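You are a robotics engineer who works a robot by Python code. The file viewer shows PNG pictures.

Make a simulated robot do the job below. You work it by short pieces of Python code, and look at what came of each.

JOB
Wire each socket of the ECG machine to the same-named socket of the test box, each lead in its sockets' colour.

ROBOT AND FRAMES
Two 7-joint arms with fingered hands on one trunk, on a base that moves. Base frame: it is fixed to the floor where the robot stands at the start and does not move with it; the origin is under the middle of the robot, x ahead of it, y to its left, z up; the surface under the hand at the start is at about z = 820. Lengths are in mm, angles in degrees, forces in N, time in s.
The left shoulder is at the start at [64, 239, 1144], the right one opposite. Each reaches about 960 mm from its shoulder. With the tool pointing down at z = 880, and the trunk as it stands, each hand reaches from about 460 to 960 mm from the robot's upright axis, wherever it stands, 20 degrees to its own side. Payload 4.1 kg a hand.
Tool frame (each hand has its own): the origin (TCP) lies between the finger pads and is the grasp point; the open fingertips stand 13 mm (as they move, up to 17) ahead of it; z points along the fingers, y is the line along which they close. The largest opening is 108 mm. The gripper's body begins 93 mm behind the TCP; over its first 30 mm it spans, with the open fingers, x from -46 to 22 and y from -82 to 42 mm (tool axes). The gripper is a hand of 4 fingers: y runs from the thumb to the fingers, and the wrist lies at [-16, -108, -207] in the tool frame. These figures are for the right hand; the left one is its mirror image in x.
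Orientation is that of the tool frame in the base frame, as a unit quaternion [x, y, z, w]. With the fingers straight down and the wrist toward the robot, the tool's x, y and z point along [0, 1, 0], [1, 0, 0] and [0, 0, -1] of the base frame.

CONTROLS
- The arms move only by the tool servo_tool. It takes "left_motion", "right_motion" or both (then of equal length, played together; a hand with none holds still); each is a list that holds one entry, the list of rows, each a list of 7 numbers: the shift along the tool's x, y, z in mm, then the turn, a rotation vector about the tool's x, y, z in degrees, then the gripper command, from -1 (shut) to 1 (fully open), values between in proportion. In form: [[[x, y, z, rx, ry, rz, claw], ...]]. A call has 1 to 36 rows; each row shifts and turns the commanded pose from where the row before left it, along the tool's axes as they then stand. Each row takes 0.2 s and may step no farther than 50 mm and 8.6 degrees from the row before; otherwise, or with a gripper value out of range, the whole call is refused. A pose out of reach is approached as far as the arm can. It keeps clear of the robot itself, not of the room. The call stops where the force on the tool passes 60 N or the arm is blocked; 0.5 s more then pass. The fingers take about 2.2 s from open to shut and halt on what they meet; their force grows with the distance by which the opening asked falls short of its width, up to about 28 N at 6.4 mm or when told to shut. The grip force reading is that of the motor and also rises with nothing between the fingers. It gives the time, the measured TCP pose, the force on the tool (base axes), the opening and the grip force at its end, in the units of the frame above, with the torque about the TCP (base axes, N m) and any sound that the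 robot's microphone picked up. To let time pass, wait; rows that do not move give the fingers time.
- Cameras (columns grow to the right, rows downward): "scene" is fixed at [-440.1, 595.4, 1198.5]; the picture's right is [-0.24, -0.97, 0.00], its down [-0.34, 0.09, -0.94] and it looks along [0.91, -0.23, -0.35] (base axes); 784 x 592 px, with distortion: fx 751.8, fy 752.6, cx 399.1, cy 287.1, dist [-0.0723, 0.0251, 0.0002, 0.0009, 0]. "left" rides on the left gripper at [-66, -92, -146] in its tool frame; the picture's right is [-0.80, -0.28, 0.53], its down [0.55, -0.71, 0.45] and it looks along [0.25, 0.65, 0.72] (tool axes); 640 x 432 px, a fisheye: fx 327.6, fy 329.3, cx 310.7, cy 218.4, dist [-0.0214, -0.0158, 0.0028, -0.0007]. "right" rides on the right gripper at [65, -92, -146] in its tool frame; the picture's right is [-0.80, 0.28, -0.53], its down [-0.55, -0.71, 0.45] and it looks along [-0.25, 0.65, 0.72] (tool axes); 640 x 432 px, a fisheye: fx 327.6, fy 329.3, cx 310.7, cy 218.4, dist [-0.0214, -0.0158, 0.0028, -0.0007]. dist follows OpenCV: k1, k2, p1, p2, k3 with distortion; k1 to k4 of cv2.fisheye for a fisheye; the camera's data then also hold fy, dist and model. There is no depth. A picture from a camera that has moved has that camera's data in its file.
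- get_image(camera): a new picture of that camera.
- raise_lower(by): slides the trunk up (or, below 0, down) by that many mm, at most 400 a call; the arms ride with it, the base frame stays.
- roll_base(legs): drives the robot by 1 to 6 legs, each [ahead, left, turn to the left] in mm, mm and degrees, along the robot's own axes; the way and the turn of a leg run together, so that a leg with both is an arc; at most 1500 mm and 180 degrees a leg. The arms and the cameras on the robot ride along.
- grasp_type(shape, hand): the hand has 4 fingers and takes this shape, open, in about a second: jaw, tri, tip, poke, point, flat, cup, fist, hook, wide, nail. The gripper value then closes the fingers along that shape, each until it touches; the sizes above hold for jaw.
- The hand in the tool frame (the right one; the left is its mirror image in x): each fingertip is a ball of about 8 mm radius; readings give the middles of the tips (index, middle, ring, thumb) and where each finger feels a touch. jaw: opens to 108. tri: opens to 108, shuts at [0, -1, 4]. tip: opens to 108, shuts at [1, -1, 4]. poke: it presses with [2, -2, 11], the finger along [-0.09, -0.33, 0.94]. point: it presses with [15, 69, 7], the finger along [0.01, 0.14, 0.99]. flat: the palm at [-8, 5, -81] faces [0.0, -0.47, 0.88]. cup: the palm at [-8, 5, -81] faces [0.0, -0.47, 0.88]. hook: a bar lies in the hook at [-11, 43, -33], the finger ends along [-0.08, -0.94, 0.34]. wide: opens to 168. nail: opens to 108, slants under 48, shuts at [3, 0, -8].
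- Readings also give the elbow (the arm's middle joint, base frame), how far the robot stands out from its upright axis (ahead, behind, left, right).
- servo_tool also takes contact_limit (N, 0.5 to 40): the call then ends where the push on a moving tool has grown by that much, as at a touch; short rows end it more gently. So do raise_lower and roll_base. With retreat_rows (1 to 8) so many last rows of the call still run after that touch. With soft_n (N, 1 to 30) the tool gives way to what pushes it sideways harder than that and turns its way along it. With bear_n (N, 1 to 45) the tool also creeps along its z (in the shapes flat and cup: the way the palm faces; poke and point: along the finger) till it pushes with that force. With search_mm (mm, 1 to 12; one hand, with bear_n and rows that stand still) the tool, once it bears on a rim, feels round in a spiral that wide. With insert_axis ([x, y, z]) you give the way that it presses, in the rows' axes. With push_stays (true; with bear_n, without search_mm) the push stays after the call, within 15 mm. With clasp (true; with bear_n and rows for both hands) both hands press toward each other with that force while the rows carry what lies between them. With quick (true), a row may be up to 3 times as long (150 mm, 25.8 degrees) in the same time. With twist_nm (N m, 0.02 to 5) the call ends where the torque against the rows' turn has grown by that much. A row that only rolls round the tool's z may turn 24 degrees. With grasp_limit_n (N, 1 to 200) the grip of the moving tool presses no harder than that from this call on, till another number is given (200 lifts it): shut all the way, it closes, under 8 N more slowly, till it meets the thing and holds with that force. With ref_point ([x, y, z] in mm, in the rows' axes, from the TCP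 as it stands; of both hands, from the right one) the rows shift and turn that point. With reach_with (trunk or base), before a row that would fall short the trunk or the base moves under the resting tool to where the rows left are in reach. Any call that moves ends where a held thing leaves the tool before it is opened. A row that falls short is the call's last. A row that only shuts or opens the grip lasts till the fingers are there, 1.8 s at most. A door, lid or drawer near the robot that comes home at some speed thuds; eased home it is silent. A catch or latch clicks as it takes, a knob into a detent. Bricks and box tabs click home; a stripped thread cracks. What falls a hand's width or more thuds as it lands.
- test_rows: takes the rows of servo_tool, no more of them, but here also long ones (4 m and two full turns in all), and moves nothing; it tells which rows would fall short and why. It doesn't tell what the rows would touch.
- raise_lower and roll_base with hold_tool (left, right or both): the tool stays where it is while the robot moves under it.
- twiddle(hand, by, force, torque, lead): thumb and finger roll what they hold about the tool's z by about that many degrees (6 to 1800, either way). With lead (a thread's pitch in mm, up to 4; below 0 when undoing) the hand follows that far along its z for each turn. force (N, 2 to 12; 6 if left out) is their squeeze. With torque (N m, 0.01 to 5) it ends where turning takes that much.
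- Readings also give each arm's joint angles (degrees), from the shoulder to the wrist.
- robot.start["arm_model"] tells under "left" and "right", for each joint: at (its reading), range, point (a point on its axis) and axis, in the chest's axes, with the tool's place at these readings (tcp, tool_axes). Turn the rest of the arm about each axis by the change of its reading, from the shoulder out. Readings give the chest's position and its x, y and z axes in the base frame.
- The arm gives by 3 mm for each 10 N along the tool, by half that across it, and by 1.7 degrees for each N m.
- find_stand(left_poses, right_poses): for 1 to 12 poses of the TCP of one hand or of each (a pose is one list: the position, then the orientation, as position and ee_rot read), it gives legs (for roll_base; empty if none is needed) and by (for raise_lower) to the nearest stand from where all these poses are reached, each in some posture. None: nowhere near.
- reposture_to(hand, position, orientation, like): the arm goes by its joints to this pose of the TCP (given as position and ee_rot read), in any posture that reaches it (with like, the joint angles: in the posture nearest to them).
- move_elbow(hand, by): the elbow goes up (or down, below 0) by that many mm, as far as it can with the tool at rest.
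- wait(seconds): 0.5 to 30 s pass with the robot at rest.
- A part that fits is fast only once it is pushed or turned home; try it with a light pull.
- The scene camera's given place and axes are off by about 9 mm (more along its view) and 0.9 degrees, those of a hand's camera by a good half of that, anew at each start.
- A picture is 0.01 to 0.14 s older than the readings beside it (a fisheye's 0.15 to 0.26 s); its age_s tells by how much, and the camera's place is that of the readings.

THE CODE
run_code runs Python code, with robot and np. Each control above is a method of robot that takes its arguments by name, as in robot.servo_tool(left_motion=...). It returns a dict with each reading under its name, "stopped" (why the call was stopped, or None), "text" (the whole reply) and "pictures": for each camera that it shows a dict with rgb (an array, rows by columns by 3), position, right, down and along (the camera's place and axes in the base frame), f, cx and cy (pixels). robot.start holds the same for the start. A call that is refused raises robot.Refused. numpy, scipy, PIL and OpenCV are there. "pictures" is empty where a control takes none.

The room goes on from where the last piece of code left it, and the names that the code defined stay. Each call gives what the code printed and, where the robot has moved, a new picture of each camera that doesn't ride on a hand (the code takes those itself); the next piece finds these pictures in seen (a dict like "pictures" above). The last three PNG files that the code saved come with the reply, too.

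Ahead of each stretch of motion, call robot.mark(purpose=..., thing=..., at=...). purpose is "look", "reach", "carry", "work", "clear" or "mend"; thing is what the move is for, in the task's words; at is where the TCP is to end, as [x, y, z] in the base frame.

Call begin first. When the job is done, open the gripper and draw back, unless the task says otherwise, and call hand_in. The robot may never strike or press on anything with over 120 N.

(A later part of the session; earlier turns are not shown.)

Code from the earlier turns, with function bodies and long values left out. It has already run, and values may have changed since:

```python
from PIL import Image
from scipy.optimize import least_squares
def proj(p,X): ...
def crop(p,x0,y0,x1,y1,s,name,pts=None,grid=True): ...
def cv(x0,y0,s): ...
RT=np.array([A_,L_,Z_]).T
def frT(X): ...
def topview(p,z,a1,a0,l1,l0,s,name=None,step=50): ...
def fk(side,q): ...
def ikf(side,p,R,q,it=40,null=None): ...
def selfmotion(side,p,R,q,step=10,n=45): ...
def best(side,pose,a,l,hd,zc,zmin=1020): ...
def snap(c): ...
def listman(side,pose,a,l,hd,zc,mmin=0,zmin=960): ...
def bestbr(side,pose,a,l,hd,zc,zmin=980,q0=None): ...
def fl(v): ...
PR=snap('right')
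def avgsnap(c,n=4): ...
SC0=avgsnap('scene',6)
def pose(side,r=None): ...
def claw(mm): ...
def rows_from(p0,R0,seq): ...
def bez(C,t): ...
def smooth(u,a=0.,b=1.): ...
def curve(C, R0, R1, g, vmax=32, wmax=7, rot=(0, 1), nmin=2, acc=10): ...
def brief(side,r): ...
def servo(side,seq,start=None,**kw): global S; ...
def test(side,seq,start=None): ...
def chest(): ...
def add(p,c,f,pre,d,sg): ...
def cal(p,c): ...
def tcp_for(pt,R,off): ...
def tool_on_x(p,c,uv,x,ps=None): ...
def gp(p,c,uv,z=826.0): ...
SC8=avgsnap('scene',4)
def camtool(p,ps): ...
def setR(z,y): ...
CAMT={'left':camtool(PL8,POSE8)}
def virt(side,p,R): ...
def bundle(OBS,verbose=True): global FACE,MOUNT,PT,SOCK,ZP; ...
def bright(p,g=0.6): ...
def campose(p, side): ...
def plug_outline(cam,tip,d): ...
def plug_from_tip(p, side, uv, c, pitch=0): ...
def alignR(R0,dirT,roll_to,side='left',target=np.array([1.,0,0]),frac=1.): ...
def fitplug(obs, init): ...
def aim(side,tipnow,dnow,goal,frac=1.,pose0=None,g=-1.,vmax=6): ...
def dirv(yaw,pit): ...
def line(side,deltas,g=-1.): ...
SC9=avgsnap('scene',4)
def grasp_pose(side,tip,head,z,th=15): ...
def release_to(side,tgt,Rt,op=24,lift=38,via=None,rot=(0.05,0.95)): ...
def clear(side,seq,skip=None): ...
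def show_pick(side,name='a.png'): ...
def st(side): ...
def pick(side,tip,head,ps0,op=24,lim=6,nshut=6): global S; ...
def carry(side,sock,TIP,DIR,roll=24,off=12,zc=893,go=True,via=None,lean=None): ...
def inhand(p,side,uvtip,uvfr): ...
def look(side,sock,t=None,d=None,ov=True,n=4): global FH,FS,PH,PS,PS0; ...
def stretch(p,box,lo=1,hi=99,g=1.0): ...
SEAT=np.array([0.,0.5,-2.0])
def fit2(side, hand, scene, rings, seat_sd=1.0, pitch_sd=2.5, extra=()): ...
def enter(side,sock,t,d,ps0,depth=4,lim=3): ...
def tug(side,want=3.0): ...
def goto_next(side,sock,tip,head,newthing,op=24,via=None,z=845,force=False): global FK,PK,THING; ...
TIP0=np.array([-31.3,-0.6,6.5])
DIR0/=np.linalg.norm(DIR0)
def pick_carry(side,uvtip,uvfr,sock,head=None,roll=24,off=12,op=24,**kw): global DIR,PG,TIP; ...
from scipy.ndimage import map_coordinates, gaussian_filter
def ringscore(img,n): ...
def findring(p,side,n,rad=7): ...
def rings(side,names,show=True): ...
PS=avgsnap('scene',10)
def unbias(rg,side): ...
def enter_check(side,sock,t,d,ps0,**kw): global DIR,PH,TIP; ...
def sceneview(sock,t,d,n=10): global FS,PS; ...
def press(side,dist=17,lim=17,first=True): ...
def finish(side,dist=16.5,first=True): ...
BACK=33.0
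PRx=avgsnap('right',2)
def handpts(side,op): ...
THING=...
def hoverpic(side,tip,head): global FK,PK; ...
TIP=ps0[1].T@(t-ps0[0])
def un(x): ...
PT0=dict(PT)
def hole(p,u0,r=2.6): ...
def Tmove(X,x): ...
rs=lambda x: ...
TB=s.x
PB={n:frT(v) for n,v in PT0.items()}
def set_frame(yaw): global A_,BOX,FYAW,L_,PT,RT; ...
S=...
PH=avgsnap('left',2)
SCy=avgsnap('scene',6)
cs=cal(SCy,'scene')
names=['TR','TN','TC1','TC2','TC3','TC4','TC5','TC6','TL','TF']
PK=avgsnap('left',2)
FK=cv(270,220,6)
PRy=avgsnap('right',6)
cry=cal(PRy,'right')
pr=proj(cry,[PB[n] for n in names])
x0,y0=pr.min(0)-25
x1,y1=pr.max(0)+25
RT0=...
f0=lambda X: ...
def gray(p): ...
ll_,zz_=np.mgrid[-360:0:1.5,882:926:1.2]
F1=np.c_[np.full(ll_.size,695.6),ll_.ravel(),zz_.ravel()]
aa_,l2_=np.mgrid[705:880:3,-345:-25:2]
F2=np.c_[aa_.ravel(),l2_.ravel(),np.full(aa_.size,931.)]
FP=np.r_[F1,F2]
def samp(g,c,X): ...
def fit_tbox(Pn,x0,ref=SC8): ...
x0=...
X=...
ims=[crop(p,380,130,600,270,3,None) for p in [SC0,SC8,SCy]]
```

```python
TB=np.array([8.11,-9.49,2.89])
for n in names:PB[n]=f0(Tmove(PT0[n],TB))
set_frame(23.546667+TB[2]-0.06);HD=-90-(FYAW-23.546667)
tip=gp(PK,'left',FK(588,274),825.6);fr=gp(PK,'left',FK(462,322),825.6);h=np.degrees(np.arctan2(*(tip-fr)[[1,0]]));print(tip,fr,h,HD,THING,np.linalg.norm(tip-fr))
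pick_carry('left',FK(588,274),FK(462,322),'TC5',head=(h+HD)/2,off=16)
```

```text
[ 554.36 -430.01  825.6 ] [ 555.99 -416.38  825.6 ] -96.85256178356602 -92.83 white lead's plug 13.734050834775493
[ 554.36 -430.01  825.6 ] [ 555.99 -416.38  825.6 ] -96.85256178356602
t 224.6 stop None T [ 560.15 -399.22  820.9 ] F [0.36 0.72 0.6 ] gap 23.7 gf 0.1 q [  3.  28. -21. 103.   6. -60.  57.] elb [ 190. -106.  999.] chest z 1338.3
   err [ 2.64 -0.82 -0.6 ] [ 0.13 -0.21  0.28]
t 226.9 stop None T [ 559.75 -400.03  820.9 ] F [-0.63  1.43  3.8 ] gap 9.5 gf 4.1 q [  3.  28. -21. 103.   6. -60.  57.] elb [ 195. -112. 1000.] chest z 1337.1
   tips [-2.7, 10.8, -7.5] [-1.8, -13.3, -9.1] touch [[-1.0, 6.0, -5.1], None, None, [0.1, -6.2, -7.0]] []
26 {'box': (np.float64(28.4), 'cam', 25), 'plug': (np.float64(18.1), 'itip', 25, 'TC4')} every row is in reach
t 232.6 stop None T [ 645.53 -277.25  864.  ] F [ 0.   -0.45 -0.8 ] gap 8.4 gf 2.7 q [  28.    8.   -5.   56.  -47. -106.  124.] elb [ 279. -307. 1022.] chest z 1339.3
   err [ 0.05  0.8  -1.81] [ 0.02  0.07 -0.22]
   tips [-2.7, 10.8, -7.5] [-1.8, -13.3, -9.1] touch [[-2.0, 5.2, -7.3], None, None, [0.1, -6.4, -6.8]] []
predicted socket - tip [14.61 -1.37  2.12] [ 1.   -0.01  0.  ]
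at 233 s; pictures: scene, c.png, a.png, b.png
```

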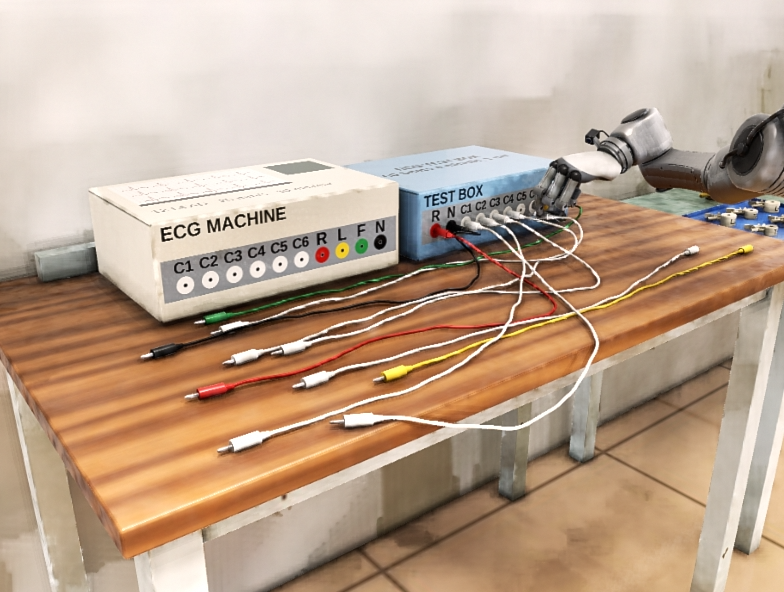

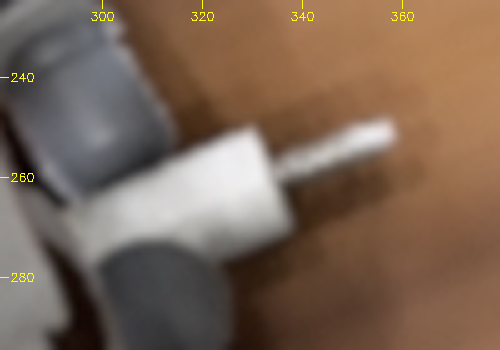

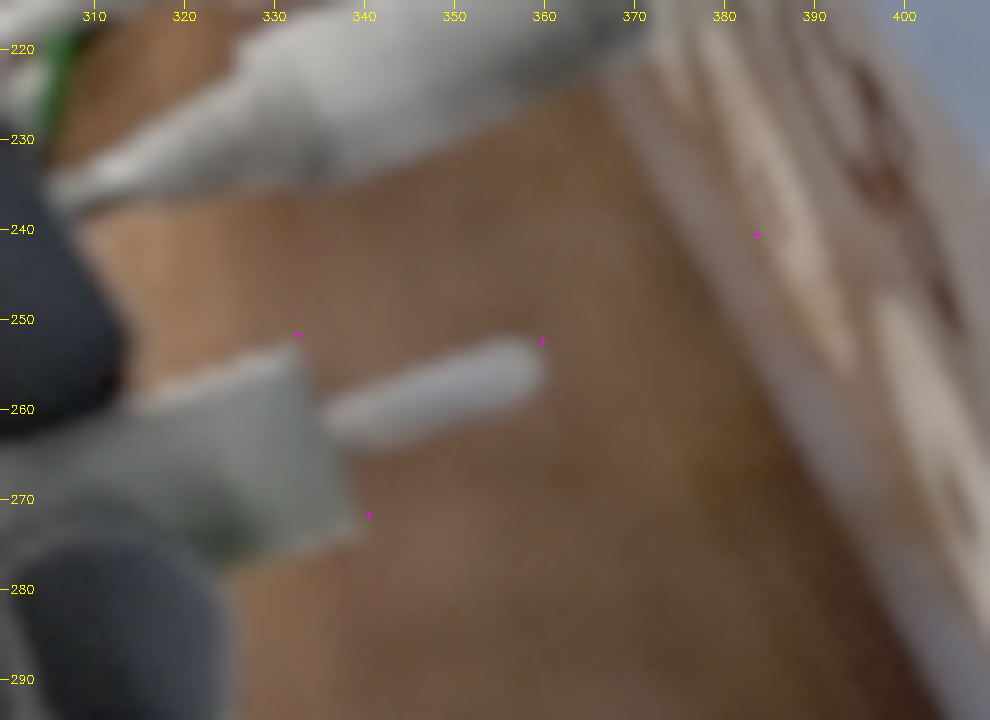

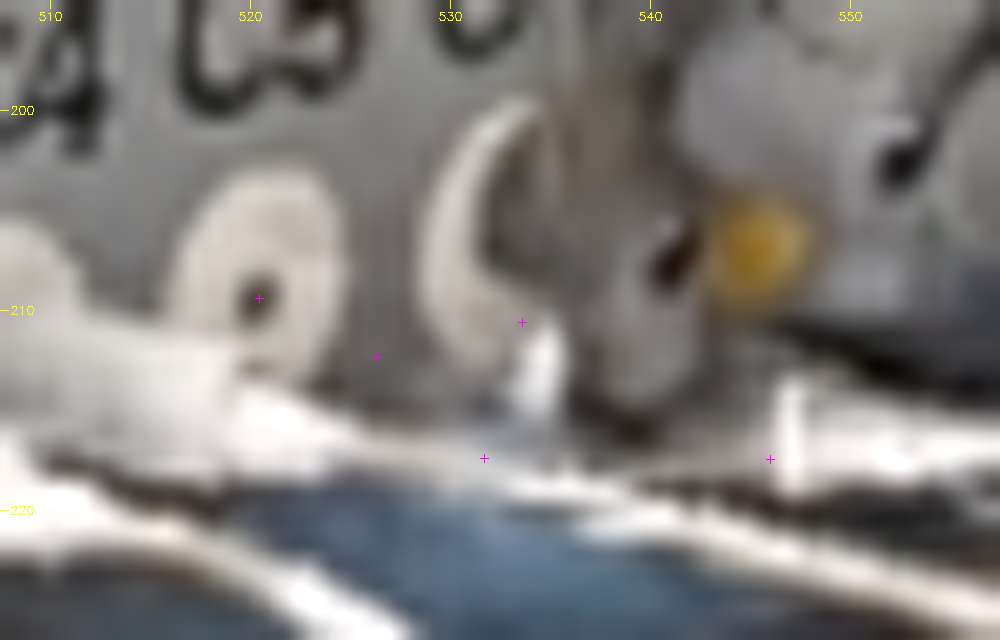

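```python
rg=unbias(rings('left',['TC5','TC6','TL'],show=True),'left')
t,d,ps0=fit2('left',[(0,FH(543,360),.8),(14.7,FH(329,437),.5)],[(43,FS(785,437),.6),(14.7,FS(520,385),1.2)],{k:v for k,v in rg.items() if k!='TC5'},seat_sd=1.2,pitch_sd=2.5)
print(PT['TC5']-t)
```

```text
ring TC5 [ 2.8 -3.2] 40.5
ring TC6 [ 2.8 -5. ] 94.8
ring TL [ 2.4 -8. ] 124.3
tip [ 677.15 -280.29  864.52] yaw,pitch [-3.34 -2.41] cam off [-1.71 -2.15 -0.71] sd [0.32 1.52 1.05 2.49 1.6 ] 
res [ 1.4  0.1 -0.6 -0.4  1.   1.4  1.1  0.5 -0.7 -0.9  0.3  1.8 -1.7 -2.2 -0.7  0.8 -0.6  0.5] 
in tool [-31.35  -2.31   6.37] [-0.95 -0.11  0.28] seat [ 0.    1.42 -2.7 ]
[16.23  2.39  3.4 ]
at 233 s; pictures: c.png
```

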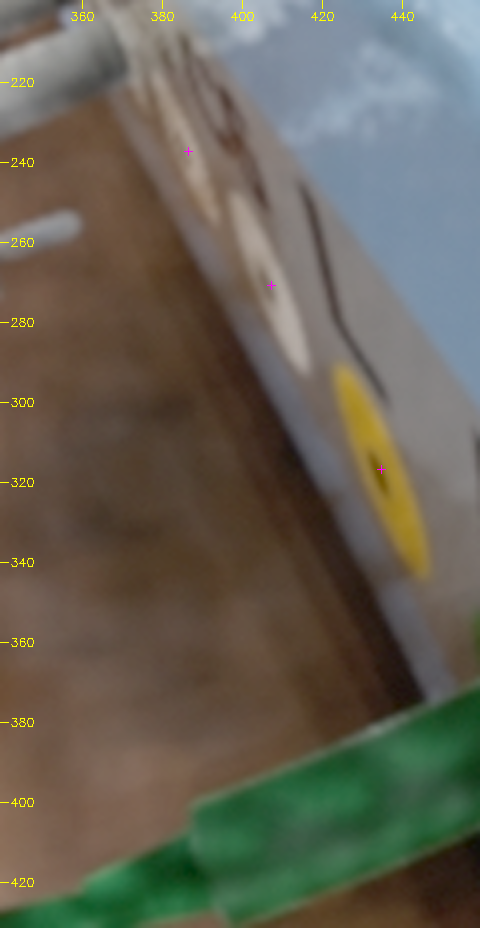

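```python
print(SEAT)
H=[(0,FH(543,360),.8),(14.7,FH(329,437),.5)]
for sc,rr,ss in [([(43,FS(785,437),.3),(14.7,FS(520,385),.8)],rg,1.2),([(43,FS(785,437),.3)],{k:v for k,v in rg.items() if k!='TC5'},2.0),([],rg,1.0)]:
    t_,d_,ps_=fit2('left',H,sc,rr,seat_sd=ss,pitch_sd=2.5);print('=>',PT['TC5']-t_)
u=proj(cs,frT(PT['TC5']))[0];x0=int(u[0])-12;y0=int(u[1])-14
crop(PS,x0,y0,x0+50,y0+32,20,'b.png',pts=np.r_[plug_outline(cs,t,d)[:3],proj(cs,frT([t-d*43+[0,0,6],t-d*43-[0,0,6]]))])
```

```text
[ 0.   0.5 -2. ]
tip [ 677.15 -280.53  864.72] yaw,pitch [-4.61 -3.43] cam off [-1.75 -2.38 -0.22] sd [0.3  1.3  0.91 2.   1.36] 
res [ 1.7  0.6 -0.5 -1.   1.   1.1  1.6  0.4 -0.6 -1.3 -0.5 -0.1  0.3  2.4 -1.8 -2.4 -0.2  1.4 -0.6  0.6] 
in tool [-31.31  -2.43   6.64] [-0.95 -0.14  0.28] seat [ 0.    2.2  -2.67]
=> [16.23  2.62  3.2 ]
tip [ 677.13 -281.92  865.2 ] yaw,pitch [-6.5  -2.88] cam off [-1.71 -2.18 -0.67] sd [0.33 1.78 1.25 2.42 1.72] 
res [ 1.8  0.9 -0.8 -1.   0.8  0.9 -0.7 -0.8  0.3  1.8 -1.7 -2.2 -0.7  0.8 -0.7  0.1] 
in tool [-31.61  -3.5    5.16] [-0.95 -0.17  0.26] seat [-0.    2.03 -3.48]
=> [16.25  4.02  2.71]
tip [ 676.96 -279.91  864.92] yaw,pitch [-1.7  -0.97] cam off [-1.83 -2.45 -0.24] sd [0.31 1.78 1.22 2.93 1.81] 
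res [ 0.9 -0.5 -0.6  0.4 -0.5 -1.6 -0.4 -0.4  0.5  2.  -1.8 -2.5 -0.2  0.3  0.   0.2] 
in tool [-31.21  -1.7    6.69] [-0.96 -0.08  0.27] seat [ 0.    0.8  -1.96]
=> [16.42  2.    2.99]
at 233 s; pictures: b.png
```

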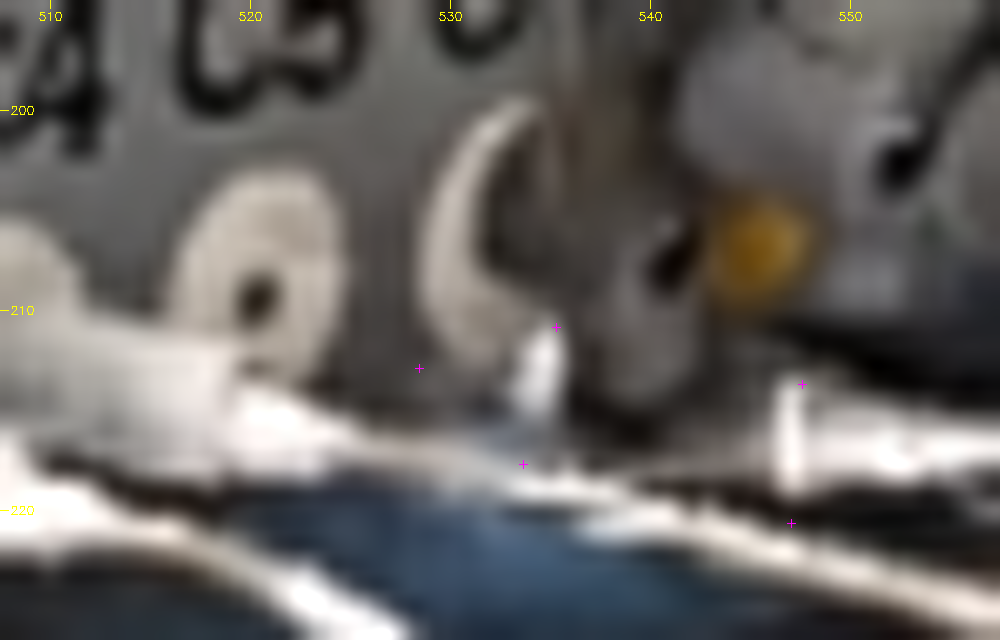

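```python
t=PT['TC5']-np.array([16.25,2.3,3.0]);d=dirv(-3,-2)
enter_check('left','TC5',t,d,ps0,depth=4.5)
```

```text
t 235.2 stop None T [ 666.73 -276.83  865.4 ] F [-0.54 -0.18  0.6 ] gap 7.6 gf 3.1 q [  33.    8.   -4.   48.  -46. -104.  130.] elb [ 303. -317. 1038.] chest z 1339.3
   err [0.77 1.13 0.56] [-0.33 -0.16  0.16]
   tips [-3.5, 9.9, -7.3] [-2.1, -12.4, -8.8] touch [[1.0, 5.9, -2.0], None, None, [3.3, -6.4, -2.3]] []
at 235 s; pictures: scene, a.png
```

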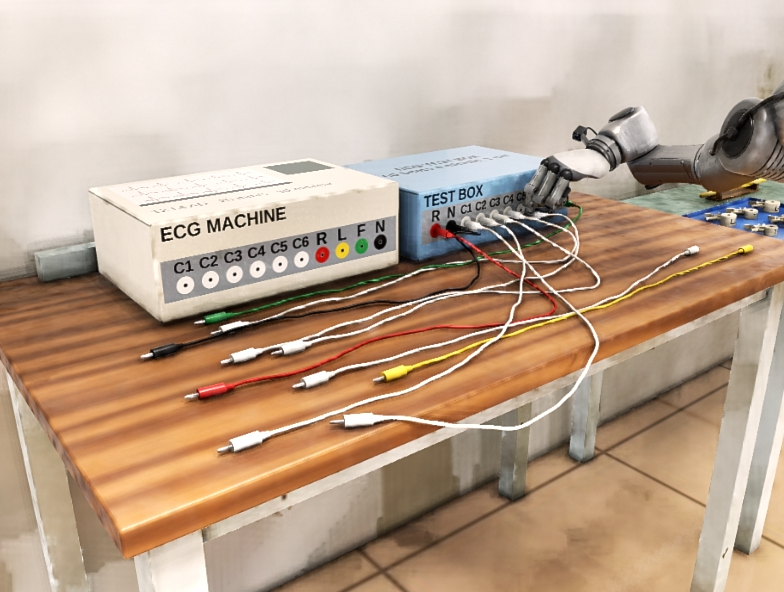

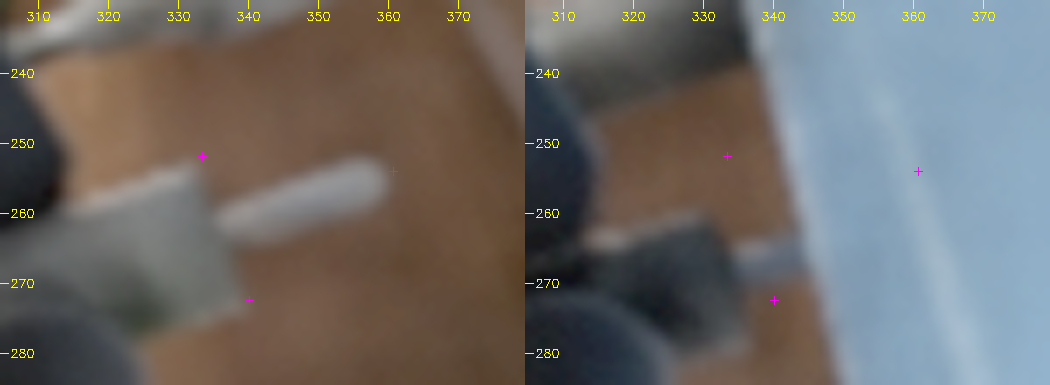

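```python
PS2=avgsnap('scene',6);PH2=avgsnap('left',3)
u=proj(cs,frT(PT['TC5']))[0];x0=int(u[0])-15;y0=int(u[1])-14
so=PT['TC5']
crop(PS2,x0,y0,x0+50,y0+32,20,'b.png',pts=proj(cs,frT([so,so-[10.2,0,0],so-[38.5,0,0],so-[38.5,0,6],so-[38.5,0,-6]])));FS=cv(x0,y0,20)
ch=cal(PH2,'left')
crop(bright(PH2,.55),270,215,380,305,9,'a.png',pts=proj(ch,frT(np.array([so,so-[10.2,0,0],so-[38.5,0,0]])-[-1.75,-2.3,-0.5])));FH=cv(270,215,9)
crop(bright(PH2,.55),200,130,500,432,3,'c.png')
print(S['text'])
```

```text
time: 235.2
left_position: [720.3, 48.2, 865.4]
left_ee_rot: [-0.244, 0.935, 0.238, 0.095]
left_ft_force: [-0.4, -0.4, 0.6]
left_torque: [0.03, -0.01, 0.0]
left_finger_gap: 7.6
left_grasp_force: 3.1
left_shape: nail
left_fingertips: [[-3.5, 9.9, -7.3], [9.4, -3.0, -58.7], [26.9, -6.6, -66.6], [-2.1, -12.4, -8.8]]
left_touch: [[1.0, 5.9, -2.0], -, -, [3.3, -6.4, -2.3]]
left_joint angles: [32.8, 8.5, -3.8, 48.2, -46.3, -104.3, 129.6]
left_elbow: [412.5, -149.1, 1037.5]
right_position: [712.6, -400.5, 1344.6]
right_ee_rot: [0.707, 0.707, -0.002, 0.0]
right_ft_force: [-0.1, 1.0, 0.4]
right_torque: [0.0, -0.01, -0.02]
right_finger_gap: 107.7
right_grasp_force: 0.0
right_shape: jaw
right_fingertips: [[9.7, 61.0, 4.5], [-9.6, 61.8, 4.0], [-27.7, 62.7, -0.1], [-6.9, -60.8, 1.3]]
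right_joint angles: [98.7, 37.2, -54.6, 89.6, -112.3, 99.9, -112.4]
right_elbow: [552.1, -733.0, 1465.8]
left joints allow a turn about the tool's z of: [350.0, -40.0]
trunk travel left (down, up): [-846.0, 94.0]
robot x, y, heading: [101.5, -418.3, 0.1]
stands out: [742.0, 289.0, 501.0, 386.0]
chest position: [104.8, -420.4, 1339.3]
chest axes: [[1.0, -0.0003, -0.0047], [0.0003, 1.0, -0.0006], [0.0047, 0.0006, 1.0]]
at 235 s; pictures: b.png, a.png, c.png
```

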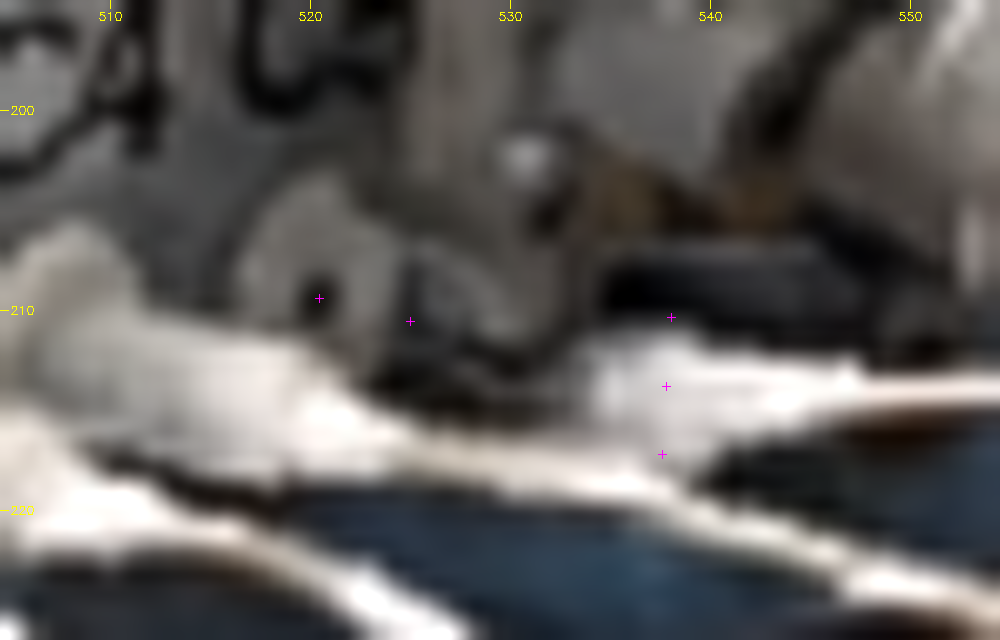

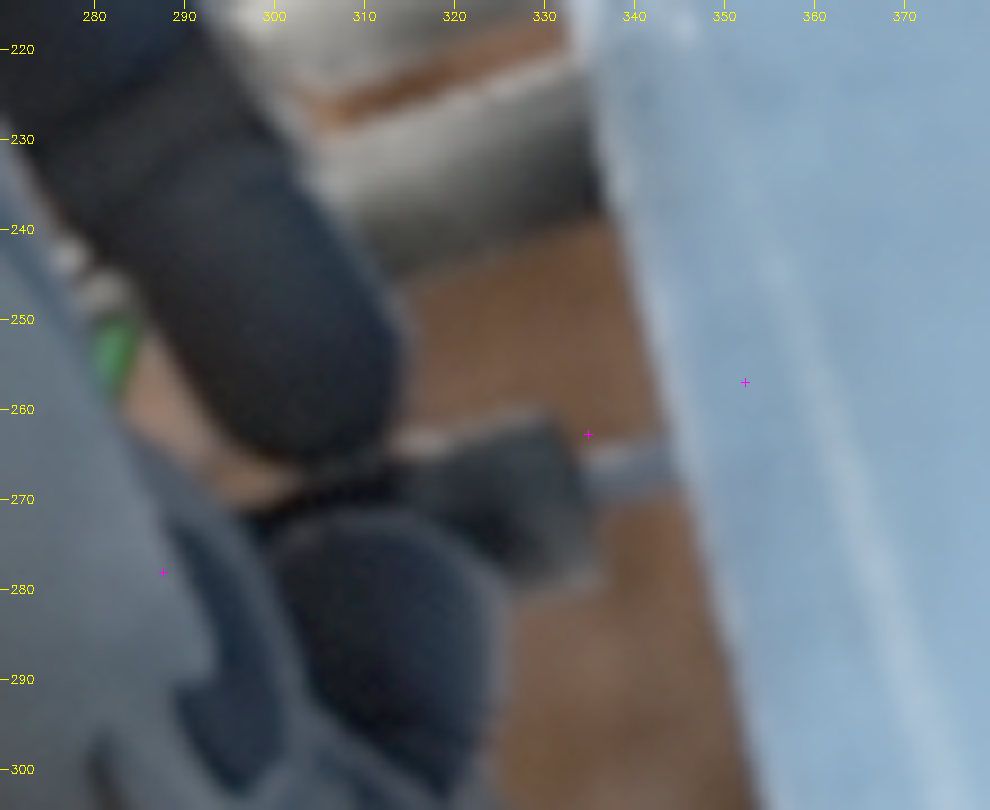

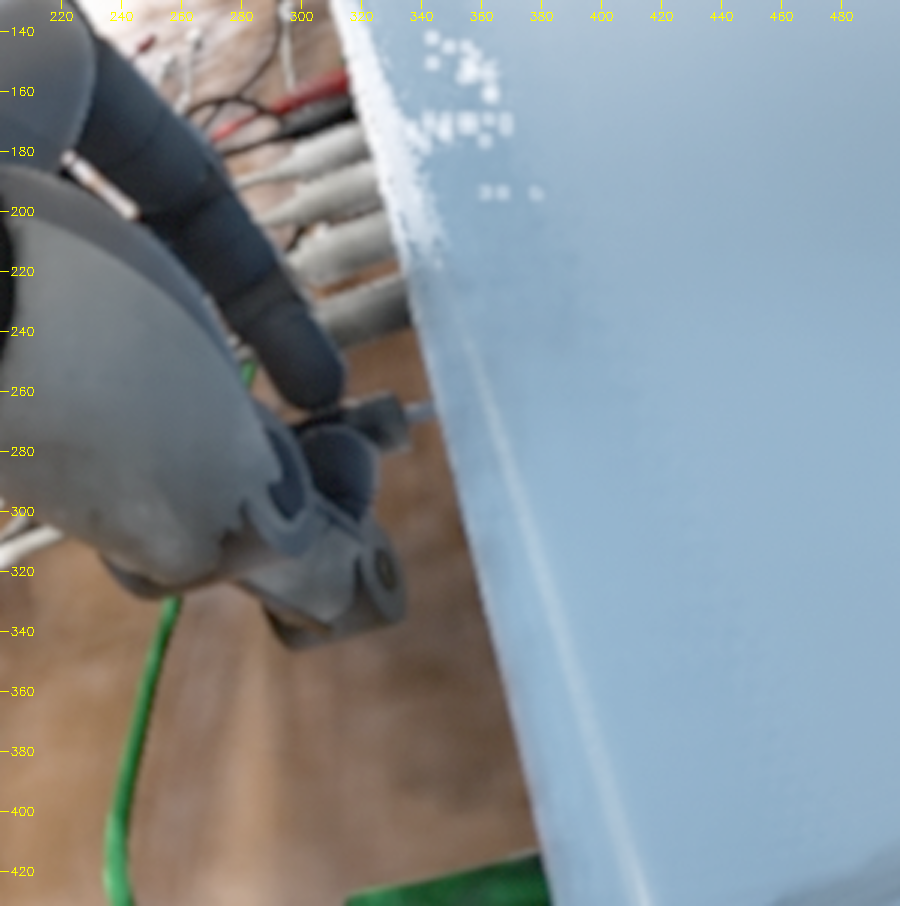

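```python
PHa,PSa,PS0a=PH,PS,PS0
PH,PS=PH2,PS2;PS0=campose(PH,'left')
def fit3(side,hand,scene,off,x0=None,extra=(),lines=(),face=None,seat_sd=4.):
    ch=dict(cal(PH,side));ch['position']=ch['position']+frT(off);p0,R0=PS0;pp=p0+np.array(off)
    def rs(x):
        t=x[:3];d=dirv(x[3],x[4]);r=[]
        for s,uv,w in hand:r.append((proj(ch,frT(t-d*s))[0]-uv)/w)
        for s,uv,w in scene:r.append((proj(cs,frT(t-d*s))[0]-uv)/w)
        for cam,uv,w in lines:
            c=ch if cam=='hand' else cs if cam=='scene' else cam
            a,b=proj(c,frT([t,t-d*43]));e=(a-b)/np.linalg.norm(a-b);r.append([(e[0]*(uv[1]-b[1])-e[1]*(uv[0]-b[0]))/w])
        for cam,s,uv,w in extra:r.append((proj(cam,frT(t-d*s))[0]-uv)/w)
        if face is not None:r.append([(t[0]-face)/0.7])
        tt=R0.T@(t-pp);dt=R0.T@d;q=tt-dt*(tt[0]/dt[0]);r.append([(q[1]-SEAT[1])/1.2,(q[2]-SEAT[2])/seat_sd])
        return np.concatenate(r)
    s=least_squares(rs,np.r_[p0+R0@TIP,0,0]);t=s.x[:3];d=dirv(*s.x[3:5]);tt=R0.T@(t-pp);dt=R0.T@d
    print('tip',t,'yaw,pitch',s.x[3:5],'sd',np.sqrt(np.diag(np.linalg.inv(s.jac.T@s.jac))),'\nres',rs(s.x).round(1),'\nin tool',tt,dt,'seat',tt-dt*(tt[0]/dt[0]))
    return t,d,(pp,R0)
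t2,d2,ps2=fit3('left',[(14.7,FH(566,492),.5)],[(43,FS(690,402),.6),(57.5,FS(860,385),.6)],[-1.75,-2.3,-0.5],lines=[('hand',FH(675,460),.5)],face=so[0])
print(so-t2)
# the earlier view again, with the strain relief as a cue
PH,PS,PS0=PHa,PSa,PS0a
FHa=cv(300,215,9);u=proj(cs,frT(PT['TC5']))[0];FSa=cv(int(u[0])-12,int(u[1])-14,20)
ta,da,_=fit3('left',[(0,FHa(543,360),.8),(14.7,FHa(329,437),.5)],[(43,FSa(785,437),.5)],[-1.75,-2.3,-0.5],lines=[('scene',FSa(990,450),.3)]);print(so-ta)
PH,PS=PH2,PS2;PS0=campose(PH,'left')
a=crop(PSa,505,195,575,230,14,None);b=crop(PS2,505,195,575,230,14,None,pts=proj(cs,frT([t2-d2*s for s in (0,14.7,43,57.5)])));Image.fromarray(np.vstack([a,b])).save('b.png')
```

```text
tip [ 693.6  -268.31  856.92] yaw,pitch [ 16.98 -13.12] sd [0.56 2.5  1.56 4.5  1.75] 
res [ 0.1  0.3  0.6 -0.3 -0.3 -0.   0.3  0.3  0.4  1.1] 
in tool [-23.47   2.93  18.65] [-0.82  0.07  0.57] seat [0.   0.99 2.37]
[-0.22 -9.6  11.  ]
tip [ 697.65 -279.78  869.93] yaw,pitch [7.59 2.58] sd [0.28 1.97 1.31 2.25 1.11] 
res [ -0.8  -1.4  -2.5   3.5 -12.4  -6.7   0.6  -5.2  -1.4] 
in tool [-52.44  -0.47   7.49] [-0.96  0.1   0.27] seat [ 0.   -5.73 -7.57]
[-4.27  1.87 -2.01]
at 235 s; pictures: b.png
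```

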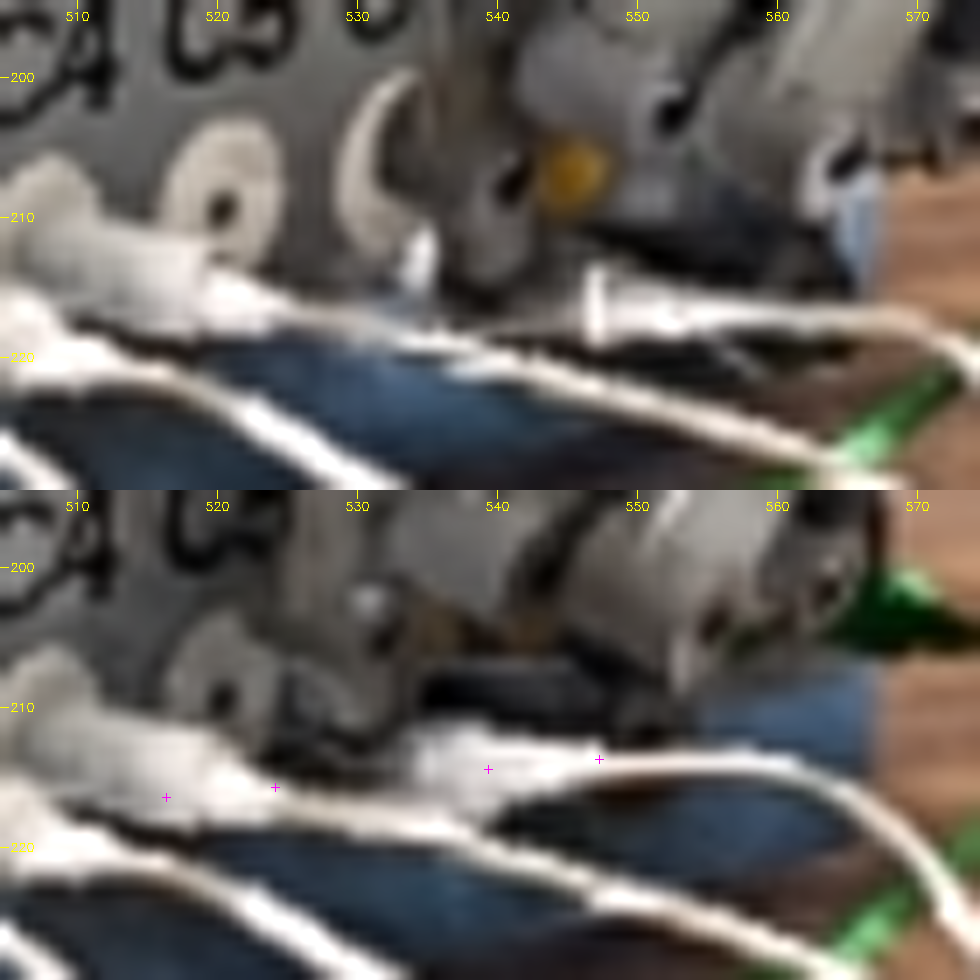

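```python
def mkcam(side,ps,like):
    c=dict(like);R=RT@ps[1]@CAMT[side][1];c['position']=frT(ps[0]+ps[1]@CAMT[side][0]);c['right'],c['down'],c['along']=R[:,0],R[:,1],R[:,2];return c
PH=mkcam('left',PS0a,PH2);PS=PSa;PS0=PS0a
ta,da,_=fit3('left',[(0,FHa(543,360),.8),(14.7,FHa(329,437),.5)],[(43,FSa(785,437),.5)],[-1.75,-2.3,-0.5],lines=[('scene',FSa(990,450),.3)]);print(so-ta)
ta2,da2,_=fit3('left',[(0,FHa(543,360),.8),(14.7,FHa(329,437),.5)],[(43,FSa(785,437),.5)],[-1.75,-2.3,-0.5],lines=[('scene',np.array([562,217.]),.3)]);print(so-ta2)
a=crop(PSa,505,195,575,230,14,'b.png',pts=np.r_[proj(cs,frT([ta-da*s for s in (0,14.7,43,57.5)])),plug_outline(cs,ta,da)[:3]])
PH,PS=PH2,PS2;PS0=campose(PH,'left')
topview(cs if 'rgb' in cs else PS2,822,720,380,-80,-560,2,None)
c_=dict(cs);c_['rgb']=PS2['rgb'];topview(c_,822,720,380,-80,-560,2,'a.png')
Image.fromarray(bright(PH2,.7)).save('c.png')
```

```text
tip [ 676.8  -273.59  860.07] yaw,pitch [ 7.1  -9.11] sd [0.3  2.36 1.45 3.64 1.38] 
res [ 0.3  0.4  0.3 -0.5  1.6  0.7 -0.1  1.2  0.1] 
in tool [-29.38   2.06  13.14] [-0.89  0.    0.45] seat [ 0.    1.91 -1.5 ]
[16.58 -4.32  7.85]
tip [ 676.78 -273.32  859.89] yaw,pitch [ 7.56 -9.41] sd [0.28 2.04 1.22 3.19 1.02] 
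res [ 0.2  0.4  0.3 -0.5  1.6  0.6 -0.1  1.2  0.1] 
in tool [-29.29   2.23  13.4 ] [-0.89  0.01  0.45] seat [ 0.    1.91 -1.5 ]
[16.6  -4.58  8.03]
Traceback (most recent call last):
  File "code106", line 10, in <module>
    Image.fromarray(bright(PH2,.7)).save('c.png')
    ~~~~~~~~~~~~~~~^^^^^^^^^^^^^^^^
AttributeError: 'dict' object has no attribute '__array_interface__'
at 235 s; pictures: b.png, a.png
```

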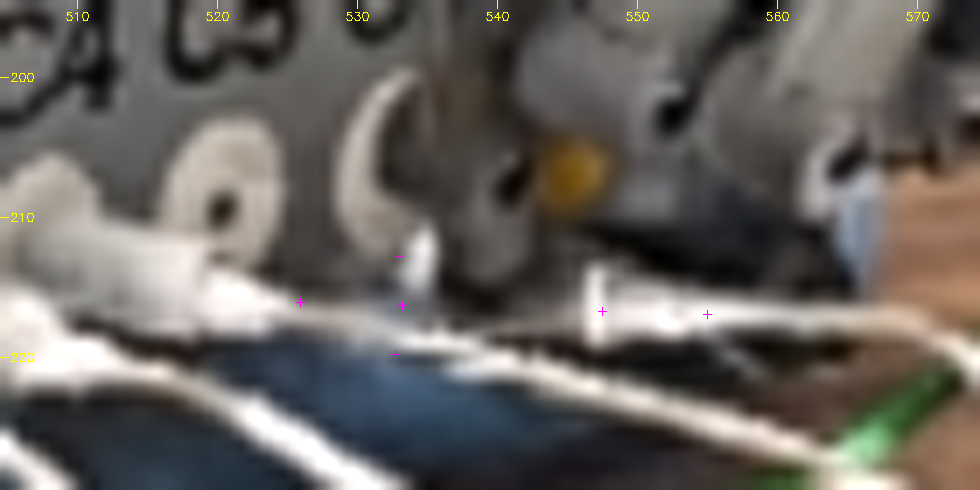

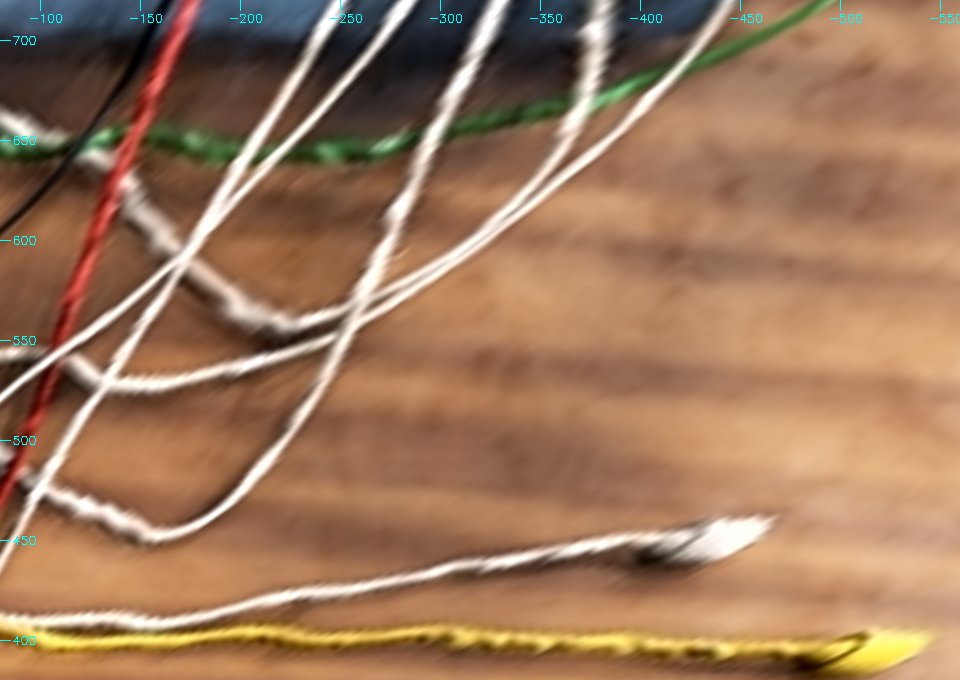

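```python
p0,R0=pose('left');head=-40
tipR=np.array([590,-335,825.6])+dirv(head,0)*BACK
tgt,Rp=grasp_pose('left',tipR,head,834)
seq=[(p0+[-3,0,0],R0,-1.),(p0+[-9,-1,0],R0,-1.)];b=seq[-1][0]
seq+=curve([b,b+[-40,-12,0],tgt+[0,0,28],tgt],R0,Rp,-1.,vmax=16,wmax=5,acc=8)
seq+=[(tgt+[0,0,-4],Rp,-1.),(tgt+[0,0,-8],Rp,-1.)]
print(len(seq),clear('left',seq),test('left',seq).split('\n')[0])
robot.mark(purpose="mend",thing="white lead's plug, reseated in the pinch",at=fl(frT(seq[-1][0])))
servo('left',seq);st('left')
PG=avgsnap('left',2);crop(bright(PG,.8),260,215,400,315,6,'a.png')
```

```text
16 {'box': (np.float64(17.9), 'tIP1', 0), 'plug': (np.float64(13.2), 'itip', 0, 'TC4')} every row is in reach
t 238.8 stop None T [ 589.73 -336.42  826.  ] F [-0.17 -1.48  0.4 ] gap 6.9 gf 2.7 q [  7.  13. -12.  93. -23. -85.  96.] elb [ 178. -203.  974.] chest z 1339.1
   err [-0.47 -1.26  0.  ] [-0.01  0.1   0.07]
   tips [-3.5, 9.9, -7.3] [-1.8, -10.8, -8.1] touch [[0.9, 6.5, -2.0], None, None, [4.3, -6.1, -1.4]] []
at 239 s; pictures: scene, a.png
```

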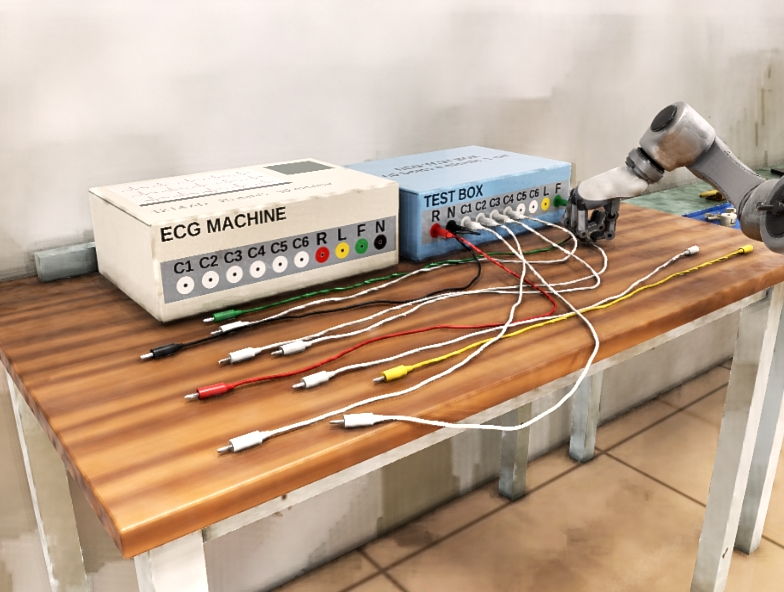

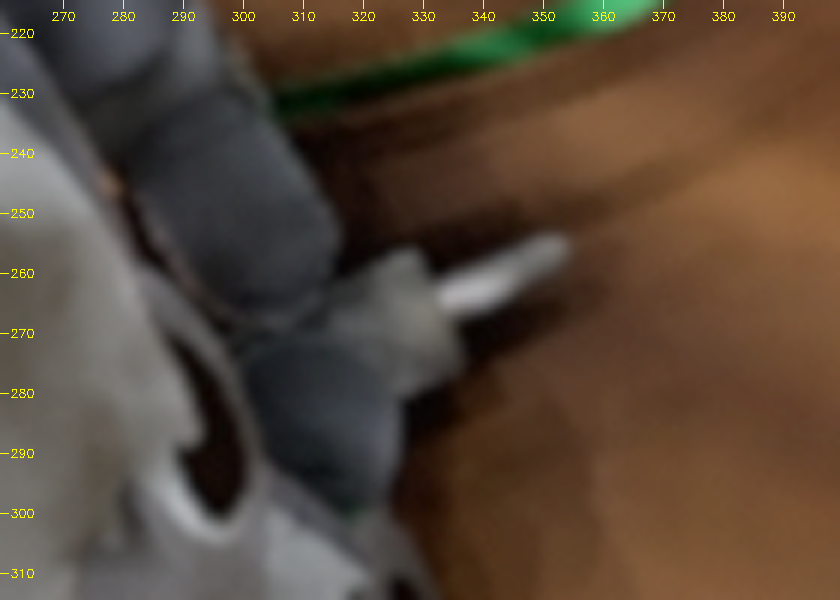

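```python
tip=gp(PG,'left',(354,255),825.8);fr=gp(PG,'left',(332.5,266),825.8);h=np.degrees(np.arctan2(*(tip-fr)[[1,0]]));print(tip,fr,h,tipR)
tipn=fr+dirv(head,0)*14.7
tgt,Rp=grasp_pose('left',tipn,head,821.5);ps0=campose(PG,'left');print(tgt-ps0[0])
p0,R0=ps0
seq=[(p0,R0,claw(20)),((p0+tgt)/2,Rp,claw(20)),(tgt,Rp,claw(20))]
servo('left',seq,start=ps0)
dn=fl(Rp.T@np.array([0,0,-1.]))
S=robot.servo_tool(left_motion=[[[0,0,0,0,0,0,claw(20)]]*2+[[0,0,0,0,0,0,-1.]]*5],bear_n=3,insert_axis=dn,grasp_limit_n=10)
brief('left',S);st('left')
PG=avgsnap('left',2);crop(bright(PG,.8),260,215,400,315,6,'a.png')
```

```text
[ 611.9  -354.95  825.8 ] [ 601.12 -346.88  825.8 ] -36.82315835643933 [ 615.28 -356.21  825.6 ]
[-3.    1.29 -3.18]
t 240.2 stop None T [ 587.67 -333.61  822.8 ] F [ 0.09  0.4  -0.4 ] gap 20.8 gf 0.1 q [  7.  13. -12.  93. -23. -84.  96.] elb [ 176. -200.  968.] chest z 1339.1
   err [0.36 1.67 1.3 ] [-0.01  0.1   0.07]
t 242.9 stop None T [ 587.9  -335.63  820.  ] F [ 0.67 -0.22  3.7 ] gap 9.9 gf 9.7 q [  7.  13. -12.  93. -23. -84.  96.] elb [ 174. -201.  975.] chest z 1339.1
   tips [-3.2, 12.7, -7.9] [-2.2, -10.6, -9.0] touch [[-3.0, 7.2, -6.3], None, None, [-0.3, -6.7, -8.8]] []
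at 243 s; pictures: scene, a.png
```

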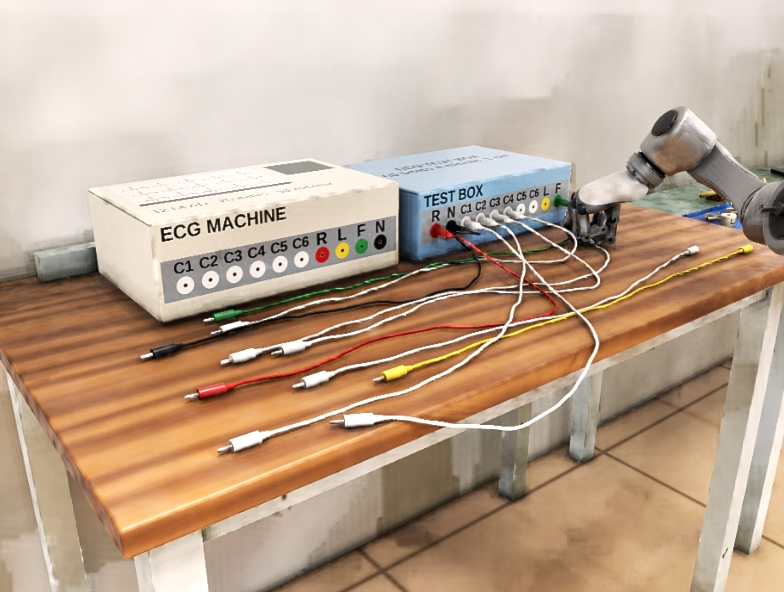

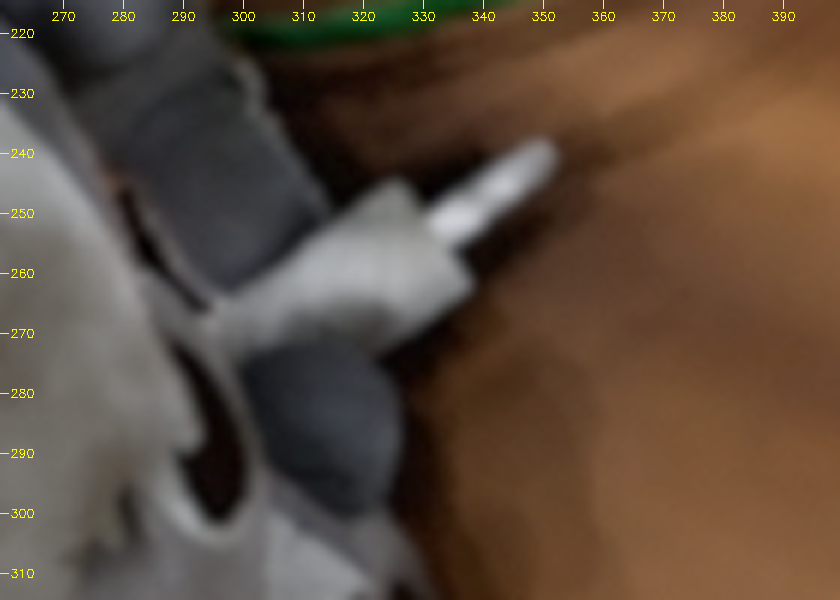

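```python
TIP=TIP0.copy();DIR=DIR0.copy()
def look(side,sock,t=None,d=None,ov=True,n=5):
    global PH,PS,FH,FS,PS0
    PH=avgsnap(side,3);PS=avgsnap('scene',n);PS0=campose(PH,side)
    if t is None:t=PS0[0]+PS0[1]@TIP;d=PS0[1]@DIR
    ch=cal(PH,side);cs=cal(PS,'scene')
    x0=300 if side=='left' else 215
    a=crop(bright(PH,.55),x0,215,x0+110,295,9,'a.png',pts=np.r_[plug_outline(ch,t,d)[:3],proj(ch,frT(PT[sock]))] if ov else None);FH=cv(x0,215,9)
    u=proj(cs,frT(PT[sock]))[0];x0=int(u[0])-8;y0=int(u[1])-14
    crop(PS,x0,y0,x0+62,y0+34,16,'b.png',pts=np.r_[plug_outline(cs,t,d)[:3],proj(cs,frT([t-d*43,t-d*57.5,t-d*70,PT[sock]]))] if ov else None);FS=cv(x0,y0,16)
    print('predicted socket - tip',PT[sock]-t,d)
if carry('left','TC5',TIP,DIR,roll=24,off=18,zc=855,via=[612,-298,868]):
    look('left','TC5');rg=unbias(rings('left',['TC6','TL'],show=True),'left')
```

```text
16 {'box': (np.float64(29.2), 'cam', 15), 'plug': (np.float64(19.0), 'itip', 15, 'TC4')} every row is in reach
t 246.5 stop None T [ 643.74 -276.81  864.8 ] F [ 0.4   0.58 -0.1 ] gap 8.6 gf 9.2 q [  28.    9.   -8.   57.  -44. -108.  126.] elb [ 279. -299. 1018.] chest z 1338.9
   err [ 0.26  1.24 -1.01] [-0.3  -0.15  0.03]
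   tips [-2.8, 11.3, -7.6] [-2.2, -10.6, -9.0] touch [[-3.0, 5.9, -7.0], None, None, [1.1, -5.0, -8.3]] []
predicted socket - tip [18.07  0.06  2.12] [ 1. -0.  0.]
ring TC6 [ 6.  -3.8] 116.2
ring TL [ 6.2 -6.4] 144.6
at 247 s; pictures: scene, a.png, b.png, c.png
```

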